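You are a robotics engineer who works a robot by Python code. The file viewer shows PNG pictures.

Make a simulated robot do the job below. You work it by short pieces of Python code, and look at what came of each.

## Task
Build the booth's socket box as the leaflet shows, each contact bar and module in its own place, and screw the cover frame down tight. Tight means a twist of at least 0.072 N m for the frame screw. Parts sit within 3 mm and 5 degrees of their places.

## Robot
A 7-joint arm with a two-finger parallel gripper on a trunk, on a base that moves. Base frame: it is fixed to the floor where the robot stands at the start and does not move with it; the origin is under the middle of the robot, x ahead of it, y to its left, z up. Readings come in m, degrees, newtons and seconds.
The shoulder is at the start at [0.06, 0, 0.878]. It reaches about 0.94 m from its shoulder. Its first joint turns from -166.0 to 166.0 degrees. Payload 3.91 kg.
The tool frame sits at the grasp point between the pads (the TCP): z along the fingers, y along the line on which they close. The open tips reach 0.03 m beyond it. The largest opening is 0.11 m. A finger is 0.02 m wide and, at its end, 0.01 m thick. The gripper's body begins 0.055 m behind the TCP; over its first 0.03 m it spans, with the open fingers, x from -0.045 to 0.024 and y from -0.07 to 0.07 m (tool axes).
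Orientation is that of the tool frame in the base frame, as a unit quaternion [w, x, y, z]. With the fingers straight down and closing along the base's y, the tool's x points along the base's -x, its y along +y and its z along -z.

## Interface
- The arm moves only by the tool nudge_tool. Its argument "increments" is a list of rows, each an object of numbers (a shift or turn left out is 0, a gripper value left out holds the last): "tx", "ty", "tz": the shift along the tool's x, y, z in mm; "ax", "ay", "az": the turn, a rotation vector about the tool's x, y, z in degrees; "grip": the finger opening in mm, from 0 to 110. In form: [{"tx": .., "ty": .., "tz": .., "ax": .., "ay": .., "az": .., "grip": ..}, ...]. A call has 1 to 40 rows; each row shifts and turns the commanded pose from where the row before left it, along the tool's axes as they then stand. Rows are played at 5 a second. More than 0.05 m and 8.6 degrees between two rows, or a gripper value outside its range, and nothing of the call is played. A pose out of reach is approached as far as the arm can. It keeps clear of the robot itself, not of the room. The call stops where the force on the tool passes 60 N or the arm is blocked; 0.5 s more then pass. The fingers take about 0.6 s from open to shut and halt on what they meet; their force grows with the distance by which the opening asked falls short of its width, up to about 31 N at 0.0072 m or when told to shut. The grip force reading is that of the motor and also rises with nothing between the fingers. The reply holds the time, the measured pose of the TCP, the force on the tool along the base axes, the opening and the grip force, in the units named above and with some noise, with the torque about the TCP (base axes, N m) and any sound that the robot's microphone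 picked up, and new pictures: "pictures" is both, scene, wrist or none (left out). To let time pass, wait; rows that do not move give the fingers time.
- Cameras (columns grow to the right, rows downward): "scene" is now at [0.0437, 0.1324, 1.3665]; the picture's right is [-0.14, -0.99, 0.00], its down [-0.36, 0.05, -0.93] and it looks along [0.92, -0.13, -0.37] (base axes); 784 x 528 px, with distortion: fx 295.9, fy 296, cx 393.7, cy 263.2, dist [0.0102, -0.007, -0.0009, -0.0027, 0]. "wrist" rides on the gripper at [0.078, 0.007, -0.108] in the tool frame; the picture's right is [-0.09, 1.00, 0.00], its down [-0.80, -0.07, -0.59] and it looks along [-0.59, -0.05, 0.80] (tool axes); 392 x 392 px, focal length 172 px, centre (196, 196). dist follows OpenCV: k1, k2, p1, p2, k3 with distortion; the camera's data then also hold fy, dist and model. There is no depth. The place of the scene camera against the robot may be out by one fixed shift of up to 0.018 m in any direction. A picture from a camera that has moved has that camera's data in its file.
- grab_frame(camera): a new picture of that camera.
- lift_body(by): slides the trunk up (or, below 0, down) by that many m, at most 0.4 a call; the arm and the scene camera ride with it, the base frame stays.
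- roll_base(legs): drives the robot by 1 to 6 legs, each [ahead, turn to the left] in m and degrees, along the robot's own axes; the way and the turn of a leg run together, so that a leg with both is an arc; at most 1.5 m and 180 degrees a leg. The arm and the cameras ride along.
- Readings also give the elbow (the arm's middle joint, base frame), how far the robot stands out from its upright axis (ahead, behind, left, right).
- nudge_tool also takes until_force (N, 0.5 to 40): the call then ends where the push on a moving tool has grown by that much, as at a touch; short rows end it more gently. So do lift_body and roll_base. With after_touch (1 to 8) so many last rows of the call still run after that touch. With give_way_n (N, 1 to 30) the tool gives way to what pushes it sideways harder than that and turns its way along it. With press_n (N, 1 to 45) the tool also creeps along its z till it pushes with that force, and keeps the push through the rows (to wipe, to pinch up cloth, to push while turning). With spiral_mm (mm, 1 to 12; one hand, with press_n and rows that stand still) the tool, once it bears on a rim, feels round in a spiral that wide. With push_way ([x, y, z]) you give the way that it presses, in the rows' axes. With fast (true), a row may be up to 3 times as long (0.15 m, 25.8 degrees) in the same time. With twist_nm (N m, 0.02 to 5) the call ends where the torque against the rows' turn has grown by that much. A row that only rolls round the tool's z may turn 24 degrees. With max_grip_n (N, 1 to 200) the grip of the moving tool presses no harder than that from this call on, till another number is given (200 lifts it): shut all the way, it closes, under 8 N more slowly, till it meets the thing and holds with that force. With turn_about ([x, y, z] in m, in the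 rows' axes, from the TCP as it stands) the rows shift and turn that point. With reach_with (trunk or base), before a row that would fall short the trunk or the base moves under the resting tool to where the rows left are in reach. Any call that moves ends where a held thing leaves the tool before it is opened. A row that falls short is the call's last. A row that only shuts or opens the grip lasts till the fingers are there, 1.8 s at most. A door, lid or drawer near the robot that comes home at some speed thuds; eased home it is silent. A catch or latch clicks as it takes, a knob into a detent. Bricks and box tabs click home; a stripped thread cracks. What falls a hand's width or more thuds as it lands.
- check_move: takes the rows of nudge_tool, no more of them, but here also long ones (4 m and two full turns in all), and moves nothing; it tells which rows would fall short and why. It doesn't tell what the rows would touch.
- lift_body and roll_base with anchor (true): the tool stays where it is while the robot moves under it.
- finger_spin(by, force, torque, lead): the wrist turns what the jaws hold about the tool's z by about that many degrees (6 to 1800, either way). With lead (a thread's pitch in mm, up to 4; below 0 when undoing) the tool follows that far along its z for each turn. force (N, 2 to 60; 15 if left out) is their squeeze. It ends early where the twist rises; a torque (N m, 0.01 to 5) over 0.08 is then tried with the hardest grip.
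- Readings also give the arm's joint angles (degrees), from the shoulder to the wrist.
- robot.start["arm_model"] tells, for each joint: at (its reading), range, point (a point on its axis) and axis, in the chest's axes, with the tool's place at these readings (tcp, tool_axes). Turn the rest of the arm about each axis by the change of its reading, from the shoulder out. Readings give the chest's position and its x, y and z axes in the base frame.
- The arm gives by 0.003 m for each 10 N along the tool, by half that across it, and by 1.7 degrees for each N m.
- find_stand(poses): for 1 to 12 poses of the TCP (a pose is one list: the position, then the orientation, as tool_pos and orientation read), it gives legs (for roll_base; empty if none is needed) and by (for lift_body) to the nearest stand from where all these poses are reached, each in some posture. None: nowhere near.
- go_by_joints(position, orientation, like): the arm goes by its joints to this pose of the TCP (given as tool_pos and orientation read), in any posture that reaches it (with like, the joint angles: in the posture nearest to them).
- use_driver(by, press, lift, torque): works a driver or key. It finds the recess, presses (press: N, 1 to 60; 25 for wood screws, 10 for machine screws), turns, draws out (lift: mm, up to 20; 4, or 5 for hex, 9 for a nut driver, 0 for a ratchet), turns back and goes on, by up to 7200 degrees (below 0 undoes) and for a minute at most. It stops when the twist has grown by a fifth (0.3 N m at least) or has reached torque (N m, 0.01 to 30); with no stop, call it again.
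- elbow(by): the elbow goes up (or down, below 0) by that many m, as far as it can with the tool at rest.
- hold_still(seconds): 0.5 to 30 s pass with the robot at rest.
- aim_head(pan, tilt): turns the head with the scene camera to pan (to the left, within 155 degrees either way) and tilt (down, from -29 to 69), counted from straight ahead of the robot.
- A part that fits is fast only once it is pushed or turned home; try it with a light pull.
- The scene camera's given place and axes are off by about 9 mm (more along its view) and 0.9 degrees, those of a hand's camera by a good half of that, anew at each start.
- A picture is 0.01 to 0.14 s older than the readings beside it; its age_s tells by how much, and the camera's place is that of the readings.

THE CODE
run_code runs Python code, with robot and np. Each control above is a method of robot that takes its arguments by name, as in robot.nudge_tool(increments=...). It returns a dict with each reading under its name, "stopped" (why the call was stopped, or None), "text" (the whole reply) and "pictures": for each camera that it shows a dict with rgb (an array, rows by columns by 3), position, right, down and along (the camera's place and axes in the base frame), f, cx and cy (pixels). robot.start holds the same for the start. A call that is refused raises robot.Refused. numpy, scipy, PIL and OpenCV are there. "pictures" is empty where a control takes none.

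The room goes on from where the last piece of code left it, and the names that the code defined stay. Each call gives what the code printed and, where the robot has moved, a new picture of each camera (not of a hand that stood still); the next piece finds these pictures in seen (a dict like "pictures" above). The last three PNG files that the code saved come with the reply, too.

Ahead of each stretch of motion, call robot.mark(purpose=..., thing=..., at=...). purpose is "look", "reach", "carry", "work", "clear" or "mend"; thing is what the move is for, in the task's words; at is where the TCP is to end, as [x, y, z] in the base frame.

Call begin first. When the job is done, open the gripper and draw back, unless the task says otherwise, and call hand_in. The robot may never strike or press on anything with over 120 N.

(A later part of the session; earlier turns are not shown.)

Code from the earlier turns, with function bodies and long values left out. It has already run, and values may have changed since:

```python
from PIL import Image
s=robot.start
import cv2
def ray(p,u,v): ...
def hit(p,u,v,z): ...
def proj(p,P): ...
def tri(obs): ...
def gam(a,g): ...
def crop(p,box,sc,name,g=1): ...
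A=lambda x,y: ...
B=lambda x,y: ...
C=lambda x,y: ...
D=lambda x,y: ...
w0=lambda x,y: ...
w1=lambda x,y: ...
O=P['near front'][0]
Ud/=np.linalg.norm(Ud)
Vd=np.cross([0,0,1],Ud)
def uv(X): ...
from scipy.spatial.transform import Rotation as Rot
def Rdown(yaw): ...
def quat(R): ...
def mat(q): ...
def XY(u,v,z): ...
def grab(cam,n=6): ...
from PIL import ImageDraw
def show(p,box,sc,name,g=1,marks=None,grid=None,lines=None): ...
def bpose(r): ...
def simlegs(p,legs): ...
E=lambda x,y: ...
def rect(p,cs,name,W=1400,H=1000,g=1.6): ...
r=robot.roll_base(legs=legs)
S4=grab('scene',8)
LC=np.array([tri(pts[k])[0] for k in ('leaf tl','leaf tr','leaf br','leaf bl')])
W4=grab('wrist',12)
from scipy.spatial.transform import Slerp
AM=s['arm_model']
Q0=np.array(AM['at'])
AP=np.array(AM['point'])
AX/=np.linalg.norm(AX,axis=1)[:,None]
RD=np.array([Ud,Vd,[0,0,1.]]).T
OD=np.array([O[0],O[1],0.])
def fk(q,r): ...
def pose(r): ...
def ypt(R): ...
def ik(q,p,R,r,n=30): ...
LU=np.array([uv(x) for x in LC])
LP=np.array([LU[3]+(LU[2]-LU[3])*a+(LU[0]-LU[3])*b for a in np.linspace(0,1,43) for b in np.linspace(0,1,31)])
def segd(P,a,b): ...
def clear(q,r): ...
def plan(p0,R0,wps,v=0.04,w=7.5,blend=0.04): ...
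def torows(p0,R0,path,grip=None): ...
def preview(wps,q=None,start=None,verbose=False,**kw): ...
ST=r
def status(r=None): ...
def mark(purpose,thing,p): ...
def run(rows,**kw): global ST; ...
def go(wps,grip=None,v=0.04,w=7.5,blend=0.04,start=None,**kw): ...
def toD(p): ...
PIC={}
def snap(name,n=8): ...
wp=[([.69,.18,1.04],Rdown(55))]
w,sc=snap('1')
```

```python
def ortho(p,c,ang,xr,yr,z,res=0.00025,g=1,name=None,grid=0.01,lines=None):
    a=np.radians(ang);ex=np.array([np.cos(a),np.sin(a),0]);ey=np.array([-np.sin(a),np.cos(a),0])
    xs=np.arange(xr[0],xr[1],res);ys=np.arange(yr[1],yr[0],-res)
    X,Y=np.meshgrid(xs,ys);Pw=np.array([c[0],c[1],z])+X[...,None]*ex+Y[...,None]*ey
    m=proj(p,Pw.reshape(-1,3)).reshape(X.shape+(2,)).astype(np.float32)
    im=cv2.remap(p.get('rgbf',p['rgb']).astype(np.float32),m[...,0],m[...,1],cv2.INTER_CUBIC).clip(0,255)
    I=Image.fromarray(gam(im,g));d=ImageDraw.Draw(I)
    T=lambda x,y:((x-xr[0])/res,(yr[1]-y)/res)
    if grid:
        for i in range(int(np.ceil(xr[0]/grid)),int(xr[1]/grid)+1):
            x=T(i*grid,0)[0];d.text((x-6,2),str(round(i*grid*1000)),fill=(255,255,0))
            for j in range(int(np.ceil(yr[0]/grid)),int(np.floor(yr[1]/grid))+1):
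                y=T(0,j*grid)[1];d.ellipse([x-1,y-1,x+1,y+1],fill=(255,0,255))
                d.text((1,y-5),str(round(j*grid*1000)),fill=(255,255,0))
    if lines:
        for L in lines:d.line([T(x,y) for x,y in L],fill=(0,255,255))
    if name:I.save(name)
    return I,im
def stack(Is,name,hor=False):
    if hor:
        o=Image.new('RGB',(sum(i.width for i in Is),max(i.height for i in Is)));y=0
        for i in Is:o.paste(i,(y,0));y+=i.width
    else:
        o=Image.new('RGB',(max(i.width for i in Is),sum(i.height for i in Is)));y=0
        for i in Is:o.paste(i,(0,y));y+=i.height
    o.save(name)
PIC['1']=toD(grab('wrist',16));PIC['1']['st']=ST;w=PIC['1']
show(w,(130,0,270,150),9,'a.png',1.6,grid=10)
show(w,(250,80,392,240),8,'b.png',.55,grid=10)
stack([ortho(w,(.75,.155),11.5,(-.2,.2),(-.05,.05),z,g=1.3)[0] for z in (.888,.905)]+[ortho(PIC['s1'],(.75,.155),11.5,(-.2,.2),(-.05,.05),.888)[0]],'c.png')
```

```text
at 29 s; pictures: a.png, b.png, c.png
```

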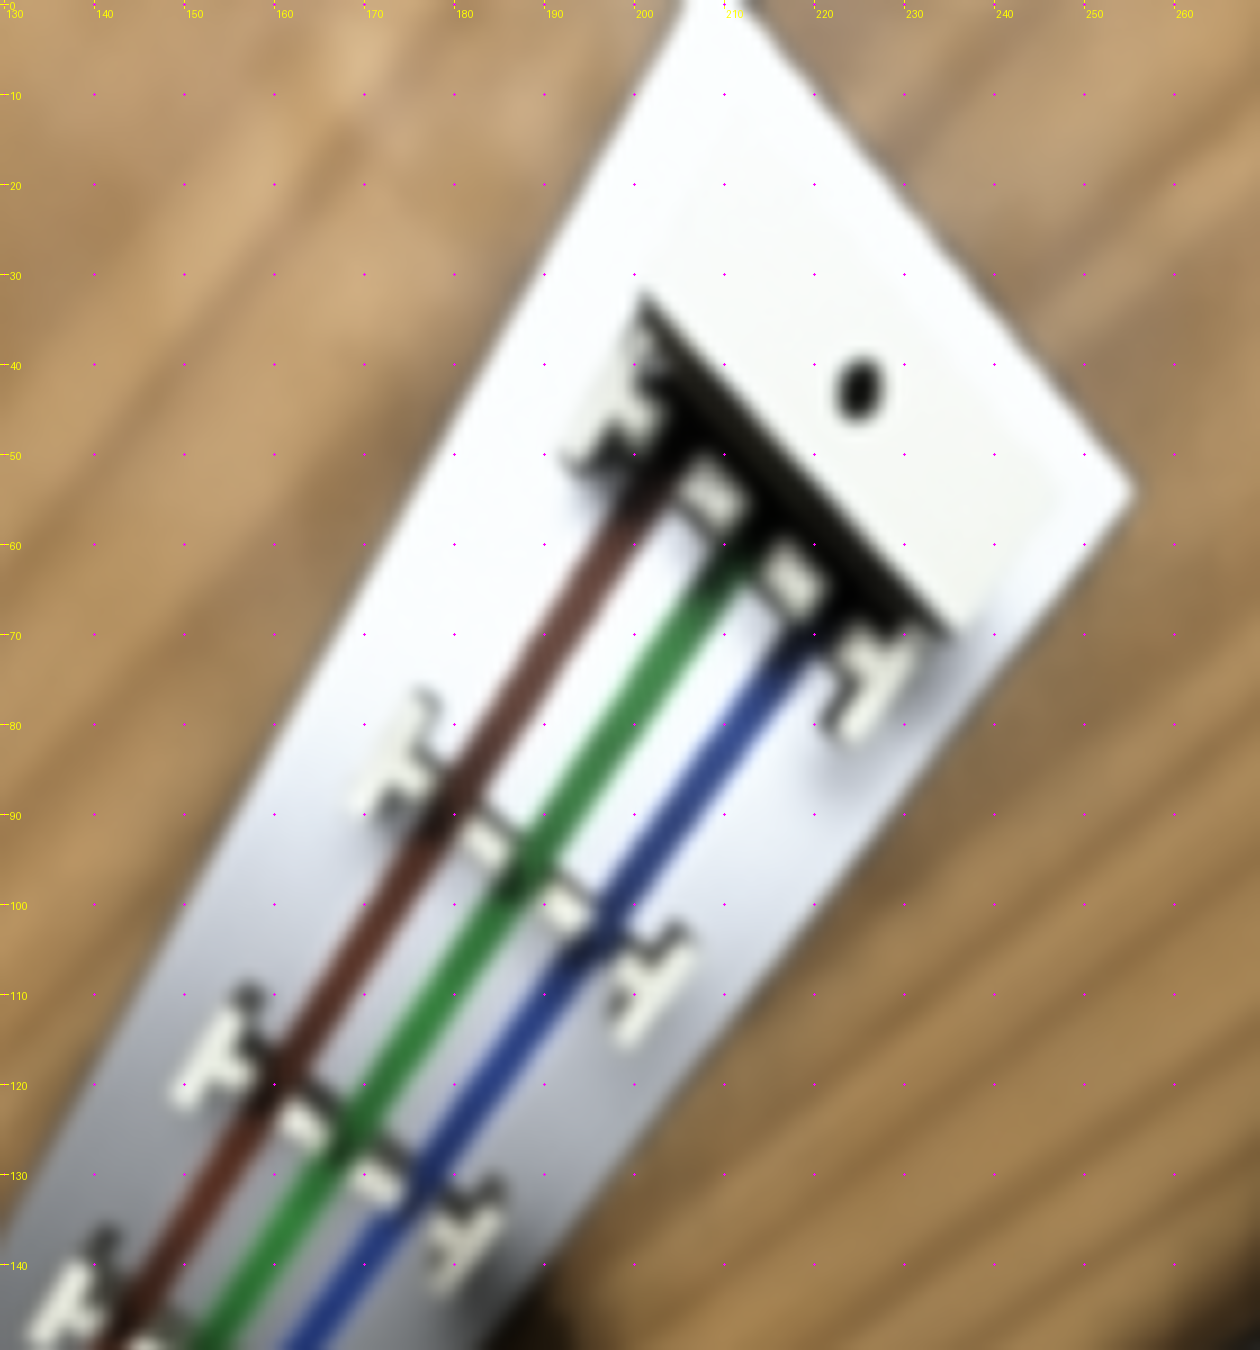

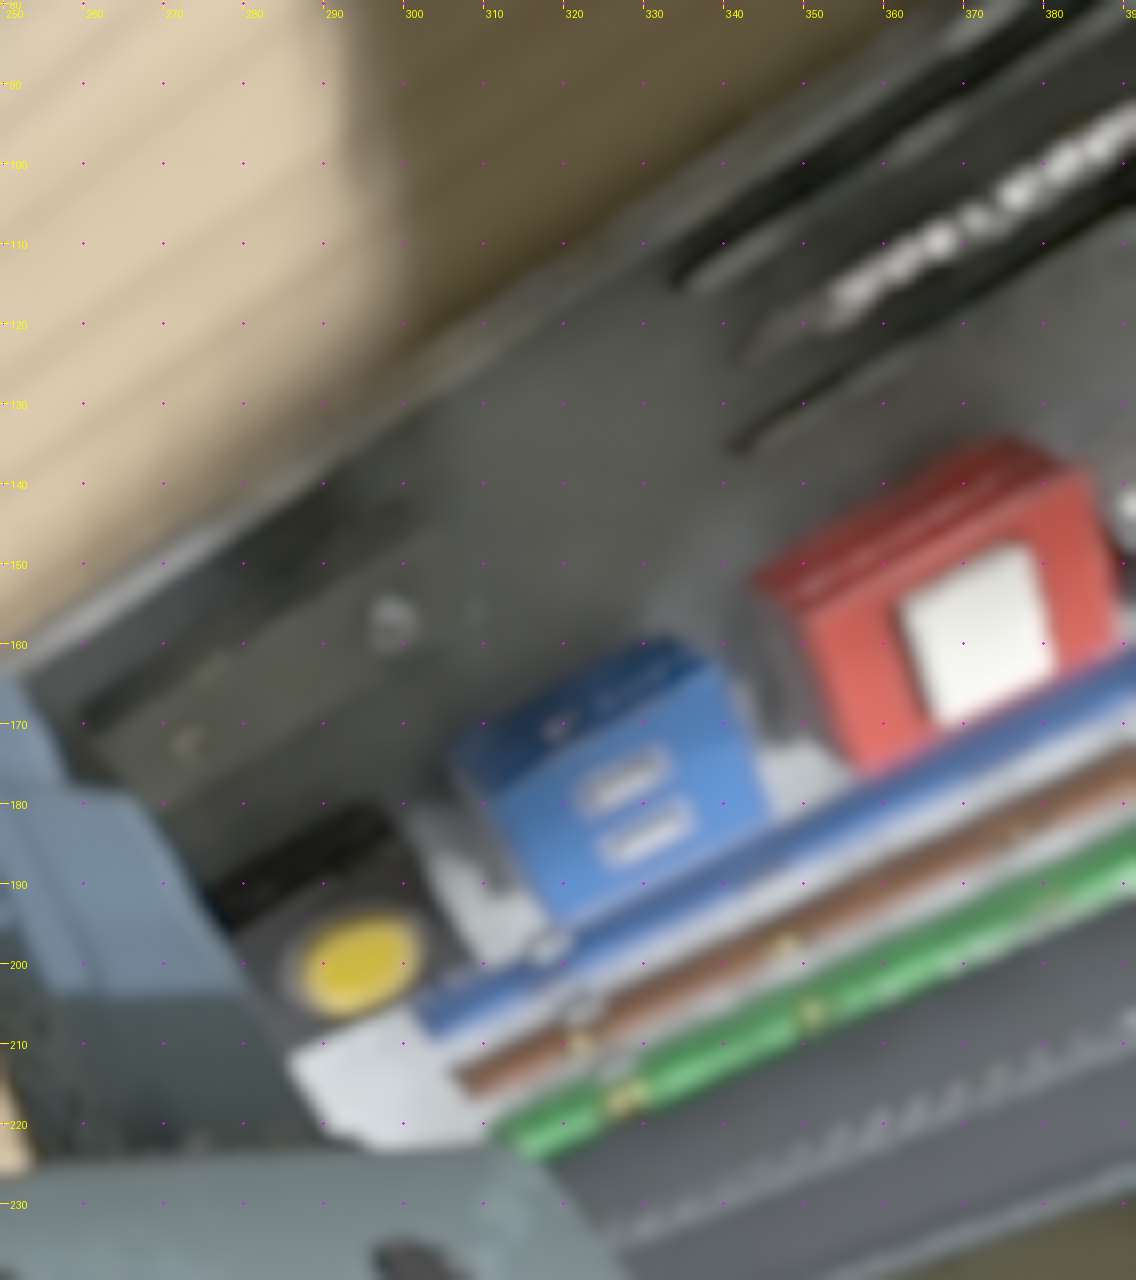

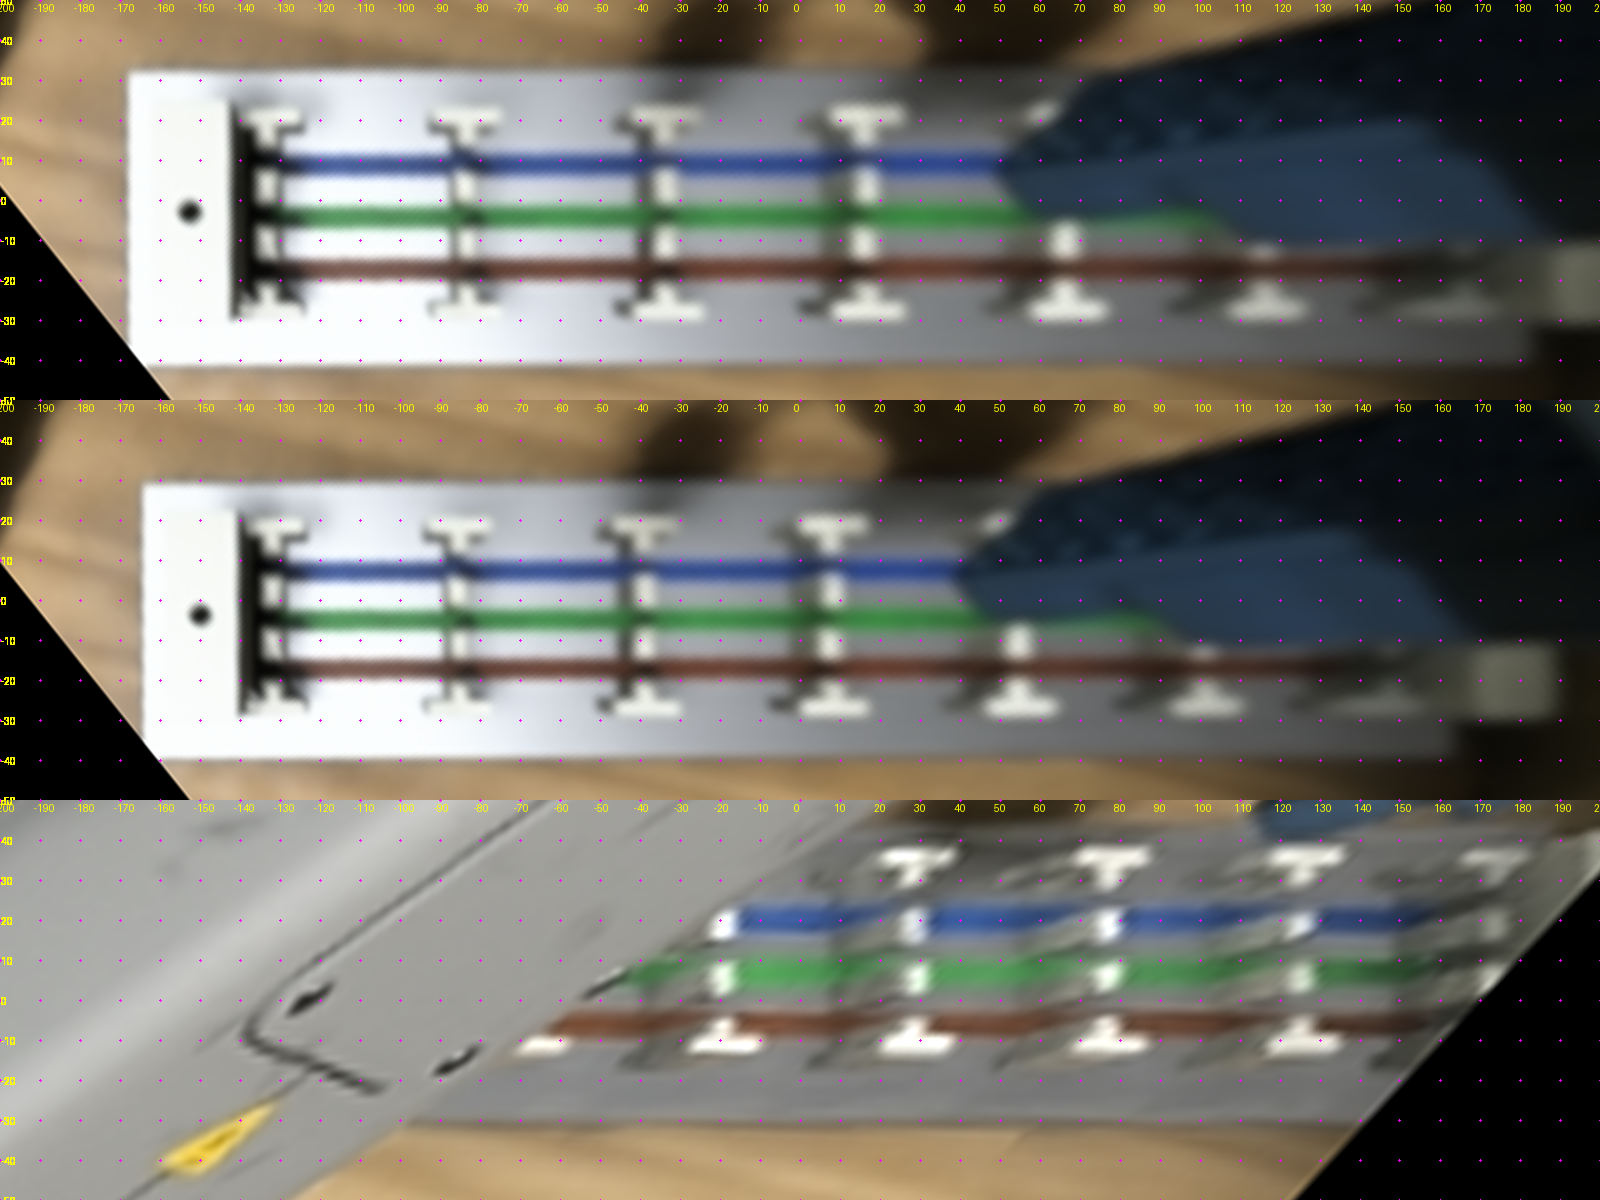

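```python
wp=[([.655,.31,1.03],Rdown(35)),([.555,.385,1.02],Rdown(15))]
preview(wp)
go(wp,grip=50)
w,sc=snap('2',12)
show(w,(0,0,392,260),4,'a.png',.7,grid=20)
show(sc,(392,150,784,528),3,'b.png',.7)
```

```text
9 rows; min clear [0.182 0.159 0.17  0.097] q [  0.  53. -49.  84.  43.  63.  18.] elbow [0.298 0.187 1.361]
every row is in reach
t 31.0 p [0.5531 0.3855 1.0169] ypt [15.01  0.36 -0.46] F [ 0.1 -0.6 -0.1] T [ 0.03  0.03 -0.01] w 0.05 0.0 stop None
  q [-0.5, 53.9, -49.8, 83.6, 43.2, 63.0, 18.0] elbow [0.294 0.186 1.359] chest 1.1531 clear [0.179 0.177 0.205 0.188]
   {"joints allow a turn about the tool's z of": [170.0, -250.0]}
at 31 s; pictures: scene, wrist, a.png, b.png
```

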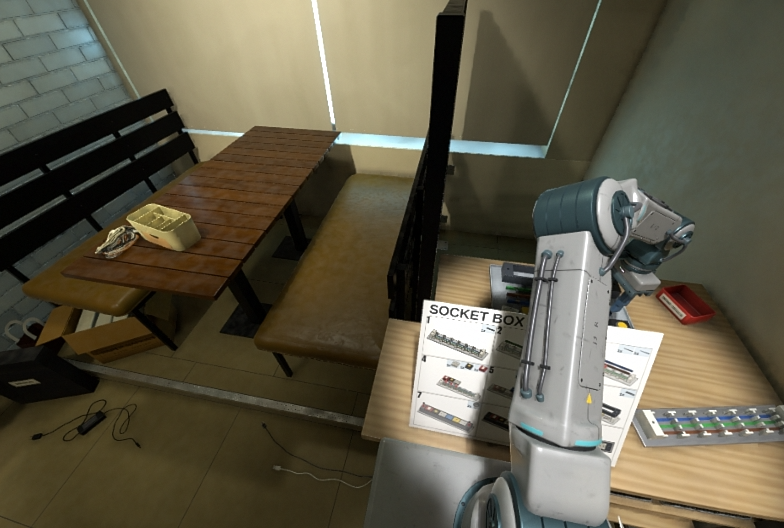

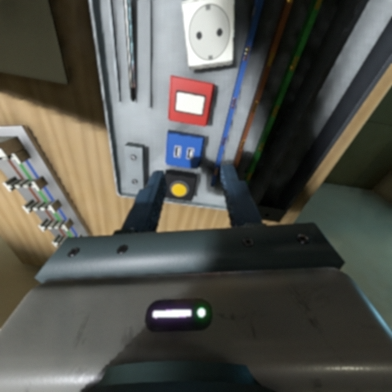

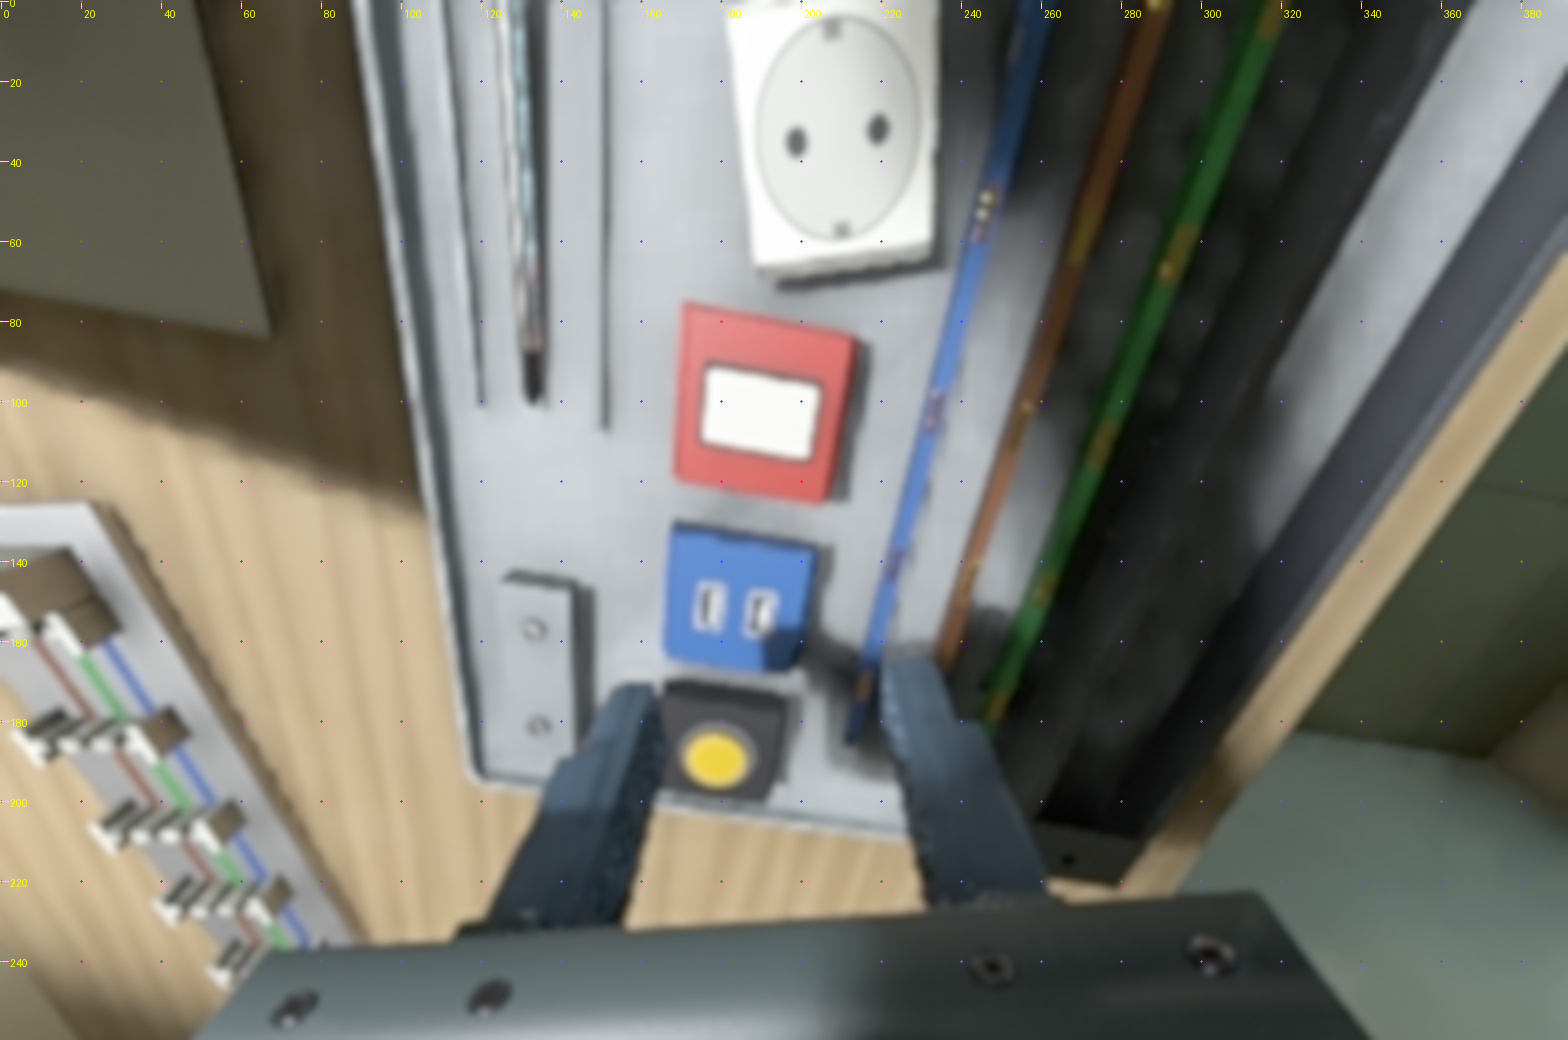

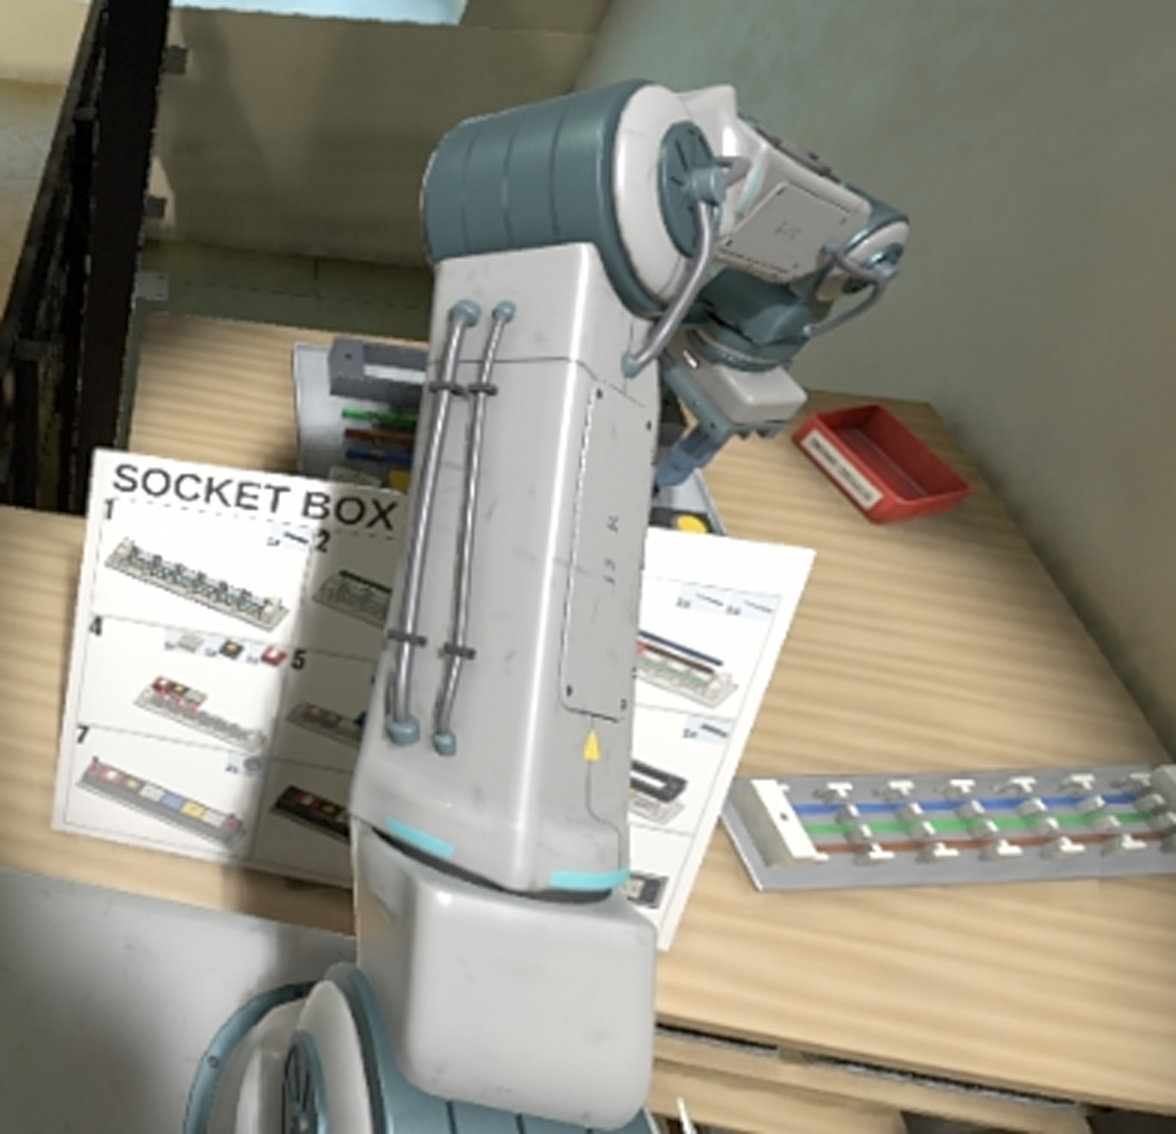

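```python
w1_,w2_=PIC['1'],PIC['2']
for n,a,b,c in [('yellow btn',(294.5,200.2),(178.5,189.5),(186.7,174.5)),('screw1',(298.5,157.5),(133.2,157),(193.5,159.3)),('screw2',(273,172.3),(134.5,181),(184.3,160)),('usb1',(327.3,177.3),(177,151.3),(199.3,171.7)),('blue end',(304,208),(212.5,184.5),(189.3,181.7)),('rail end',(341,136),(151,107.5),(208.3,160.3)),('leaf base',(325.5,71.5),(67,84.5),None)]:
    o=[(w1_,*a),(w2_,*b)]
    print(n,tri(o))
stack([ortho(p,(.5,.43),0,(-.2,.2),(-.16,.16),.890,res=.0005,g=.7,grid=.02)[0] for p in (PIC['0'],w2_)],'a.png',hor=True)
def campose(p):
    return p['position'],np.array([p['right'],p['down'],p['along']]).T
for k in '012':
    p,R=pose(PIC[k]['st']);c,Rc=campose(PIC[k]);print(R.T@(c-p),(R.T@Rc).ravel())
show(w2_,(110,60,220,205),9,'b.png',.9,grid=10)
```

```text
yellow btn (array([0.6277, 0.37  , 0.9117]), [array([ 0.1, -0.3]), array([0.2, 0.4])])
screw1 (array([0.5907, 0.3018, 0.9028]), [array([ 0.3, -0.6]), array([0.4, 0.6])])
screw2 (array([0.6316, 0.3016, 0.9013]), [array([ 0.3, -0.6]), array([0.3, 0.6])])
usb1 (array([0.5691, 0.3612, 0.9087]), [array([ 0.3, -0.5]), array([0.2, 0.6])])
blue end (array([0.6203, 0.4221, 0.893 ]), [array([-0. ,  0.2]), array([-0.1, -0.2])])
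rail end (array([0.5261, 0.3214, 0.8869]), [array([ 0.1, -0.1]), array([0. , 0.1])])
leaf base (array([0.5194, 0.2233, 0.8858]), [array([ 0.7, -0.8]), array([0.7, 0.8])])
[ 0.0789  0.0056 -0.1081] [-0.0875 -0.8011 -0.592   0.9961 -0.0695 -0.0533  0.0015 -0.5945  0.8041]
[ 0.0781  0.0069 -0.1082] [-0.0889 -0.8019 -0.5907  0.9961 -0.0707 -0.0538  0.0015 -0.5932  0.805 ]
[ 0.077   0.0058 -0.1093] [-0.0885 -0.8009 -0.5923  0.996  -0.0716 -0.0519 -0.0009 -0.5945  0.8041]
at 31 s; pictures: a.png, b.png
```

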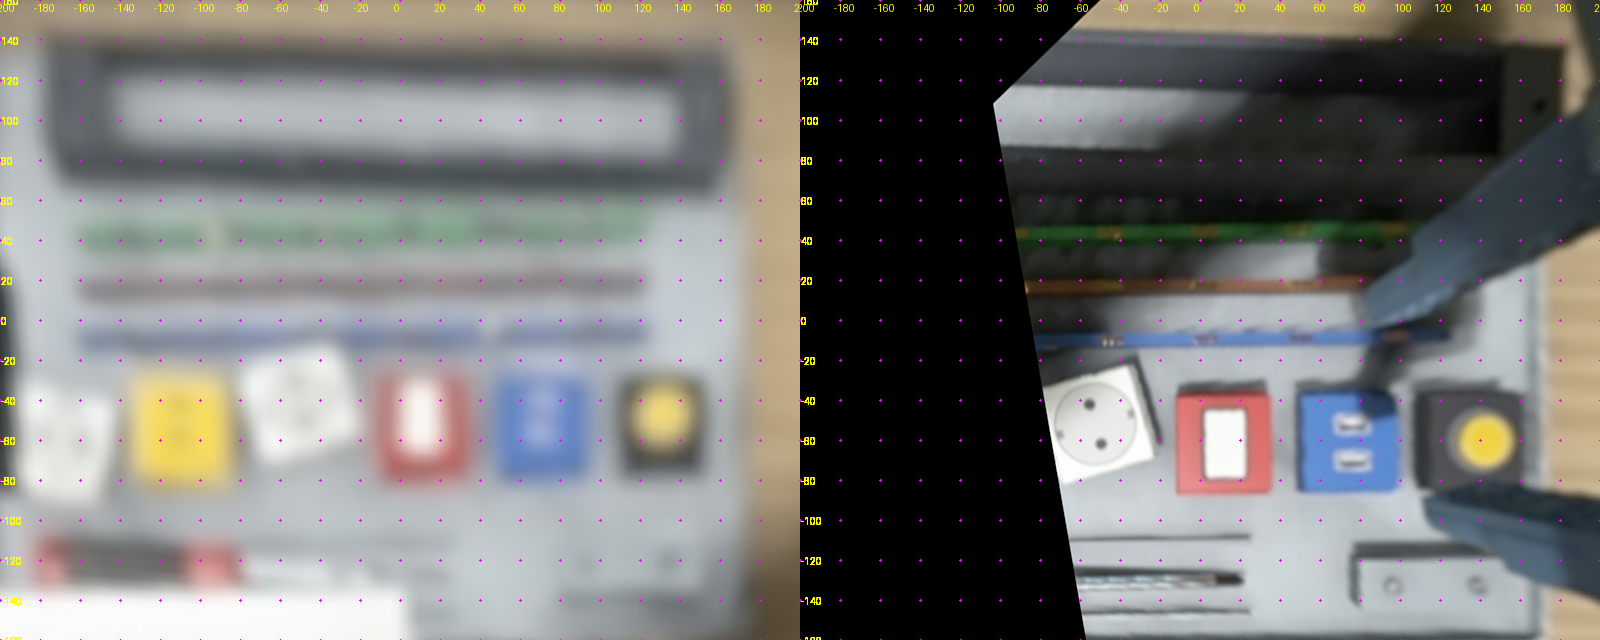

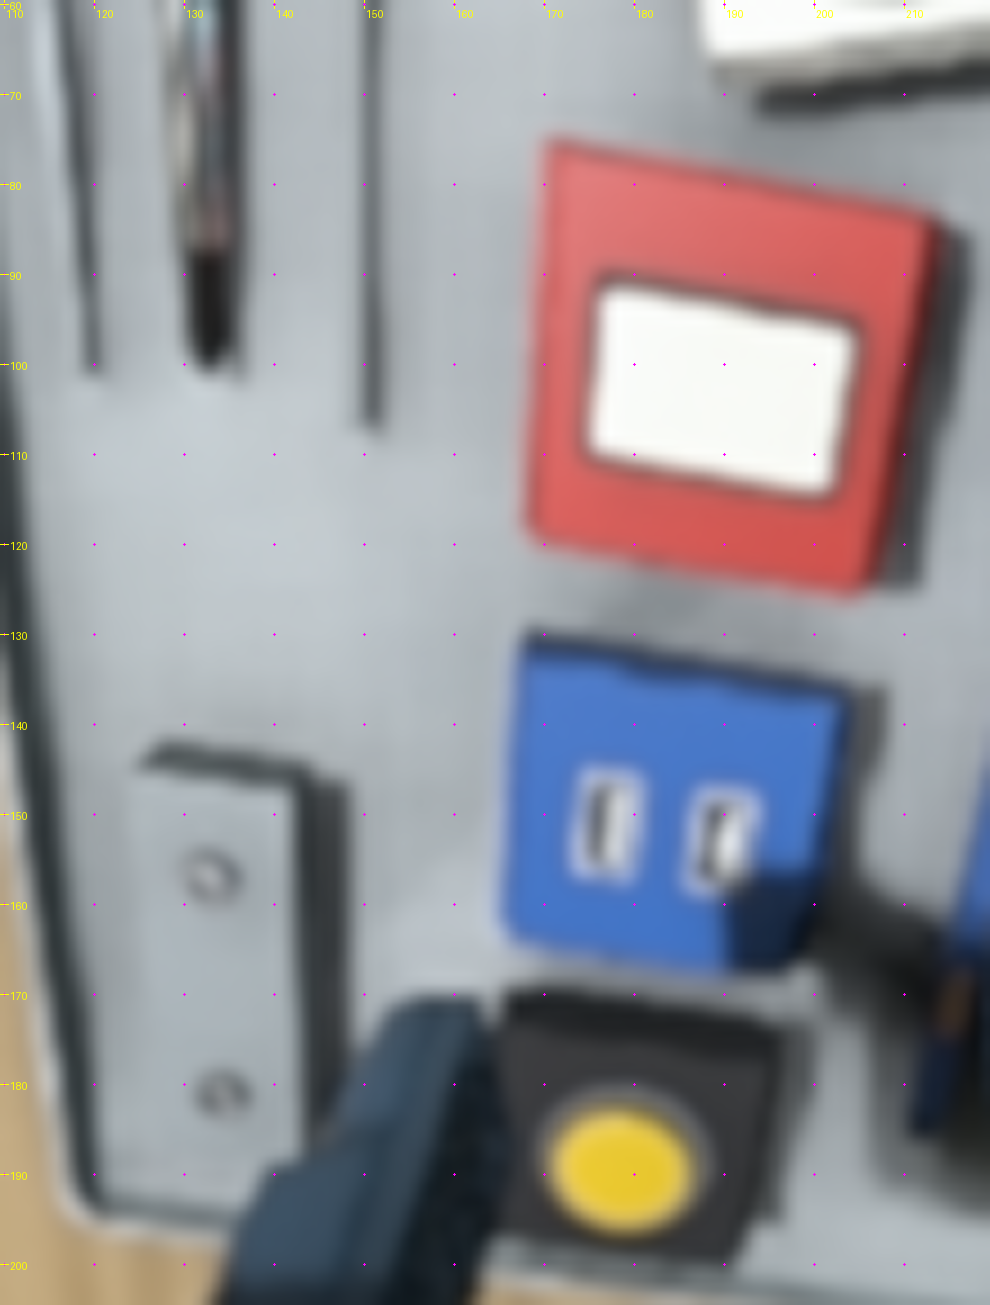

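```python
wp=[([.4565,.4735,.995],Rdown(.7))]
preview(wp)
r=go(wp,grip=18,v=.03,pictures='wrist')
p,R=pose(r);c,Rc=campose(toD(r['pictures']['wrist']));print(R.T@(c-p),(R.T@Rc).ravel())
MT=R.T@(c-p);MR=Rot.from_matrix(R.T@Rc).as_matrix()
def tcp_of(pic):
    c,Rc=campose(pic);R=Rot.from_matrix(Rc@MR.T).as_matrix();return c-R@MT,R
for i in range(6):
    p,R=tcp_of(toD(robot.grab_frame(camera='wrist')['pictures']['wrist']));print(p,ypt(R))
w,sc=snap('3',12)
show(w,(0,0,392,260),4,'a.png',.6,grid=20)
```

```text
6 rows; min clear [0.142 0.165 0.211 0.199] q [ -8.  62. -50.  72.  47.  67.  46.] elbow [0.246 0.214 1.312]
every row is in reach
t 32.8 p [0.4572 0.4724 0.9959] ypt [ 0.77 -0.37  0.36] F [ 0.8  0.6 -0.8] T [-0.    0.05 -0.04] w 0.0182 0.1 stop None
  q [-8.2, 61.6, -50.5, 72.2, 47.9, 67.2, 45.1] elbow [0.244 0.215 1.313] chest 1.1533 clear [0.143 0.166 0.287 0.295]
   {"joints allow a turn about the tool's z of": [130.0, -270.0]}
[ 0.0781  0.0076 -0.1093] [-0.0883 -0.8009 -0.5924  0.9961 -0.0715 -0.0519 -0.0009 -0.5946  0.804 ]
[0.4572 0.4724 0.9959] [ 0.7669 -0.3677  0.3573]
[0.4572 0.4724 0.9959] [ 0.7669 -0.3677  0.3573]
[0.4572 0.4724 0.9959] [ 0.7669 -0.3677  0.3573]
[0.4572 0.4724 0.9959] [ 0.7669 -0.3677  0.3573]
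[0.4572 0.4724 0.9959] [ 0.7669 -0.3677  0.3573]
[0.4572 0.4724 0.9959] [ 0.7669 -0.3677  0.3573]
at 33 s; pictures: scene, wrist, a.png
```

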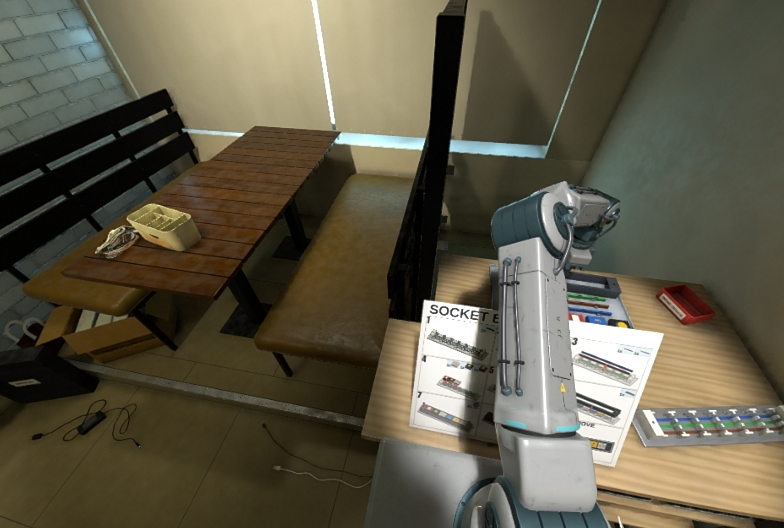

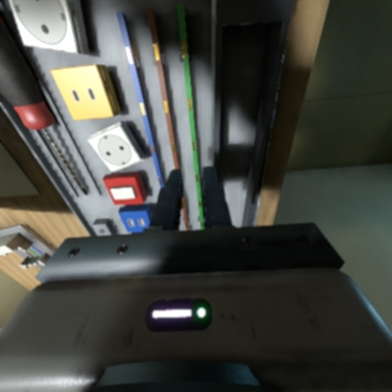

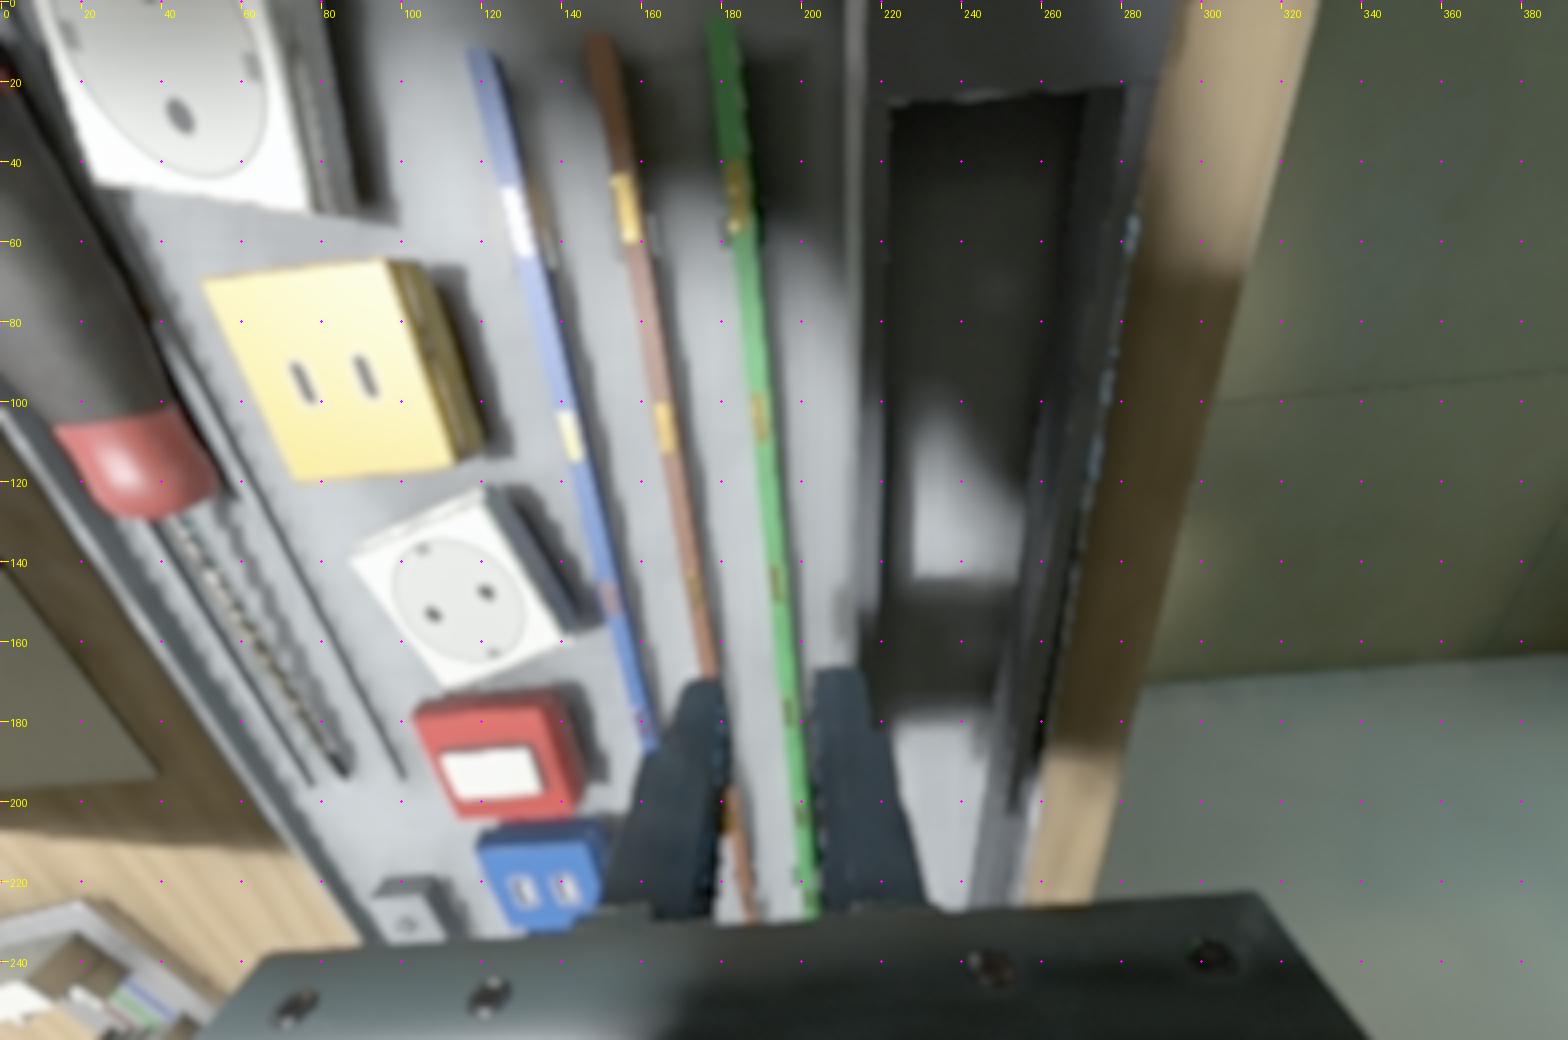

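```python
MT=np.array([.078,.007,-.108])
def toolcam(MT_=None,MR_=None):
    t=MT if MT_ is None else MT_;R=MR if MR_ is None else MR_
    return dict(position=t,right=R[:,0],down=R[:,1],along=R[:,2],f=171.6,cx=196.,cy=196.)
tc=toolcam()
ims=[]
for k,wd in (('0',.1099),('1',.0801),('2',.05),('3',.0182)):
    row=[]
    for sg in (-1,1):
        pts_=[[.01,sg*wd/2,.03],[.01,sg*(wd/2+.01),.03],[-.01,sg*wd/2,.03],[.01,sg*wd/2,0]]
        m=proj(tc,pts_);u,v=m[0].astype(int)
        show(PIC[k],(u-18,v-10,u+18,v+40),10,'t.png',.55,marks=m,grid=10);row.append(Image.open('t.png').copy())
    stack(row,'t.png');ims.append(Image.open('t.png').copy())
stack(ims,'a.png',hor=True)
import os;os.remove('t.png')
stack([ortho(PIC[k],(.5,.37),0,(-.2,.17),(-.04,.04),.909,res=.00025,g=.9)[0] for k in '0123'],'b.png')
stack([ortho(PIC[k],(.5,.45),0,(-.2,.17),(-.04,.04),.893,res=.00025,g=.6)[0] for k in '0123'],'c.png')
for k in '0123':
    st=PIC[k]['st'];print(pose(st)[0],tcp_of(PIC[k])[0],fk(st['joint angles'],st)[0],ypt(pose(st)[1]),ypt(tcp_of(PIC[k])[1]),st['chest position'],st['robot x, y, heading'])
```

```text
[0.5592 0.0621 1.5022] [0.5608 0.0612 1.5023] [0.5599 0.0621 1.5018] [90.5694  0.      0.    ] [90.6124  0.1338 -0.0229] [0.4327, -0.3167, 1.1531] [0.4322, -0.3164, 52.8]
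[0.6924 0.1787 1.0396] [0.6925 0.1782 1.0396] [0.6921 0.1779 1.0398] [55.1261 -0.1702  0.3201] [55.0926 -0.1362  0.1591] [0.4327, -0.317, 1.1528] [0.4322, -0.3164, 52.8]
[0.5531 0.3855 1.0169] [0.5544 0.3846 1.0182] [0.5541 0.3858 1.0183] [15.0133  0.3574 -0.4626] [15.0054  0.3498 -0.4616] [0.4327, -0.3169, 1.1531] [0.4322, -0.3164, 52.9]
[0.4572 0.4724 0.9959] [0.4571 0.473  0.9972] [0.4573 0.4734 0.996 ] [ 0.7669 -0.3677  0.3573] [ 0.7669 -0.3677  0.3573] [0.4327, -0.317, 1.1533] [0.4322, -0.3164, 52.9]
at 33 s; pictures: a.png, b.png, c.png
```

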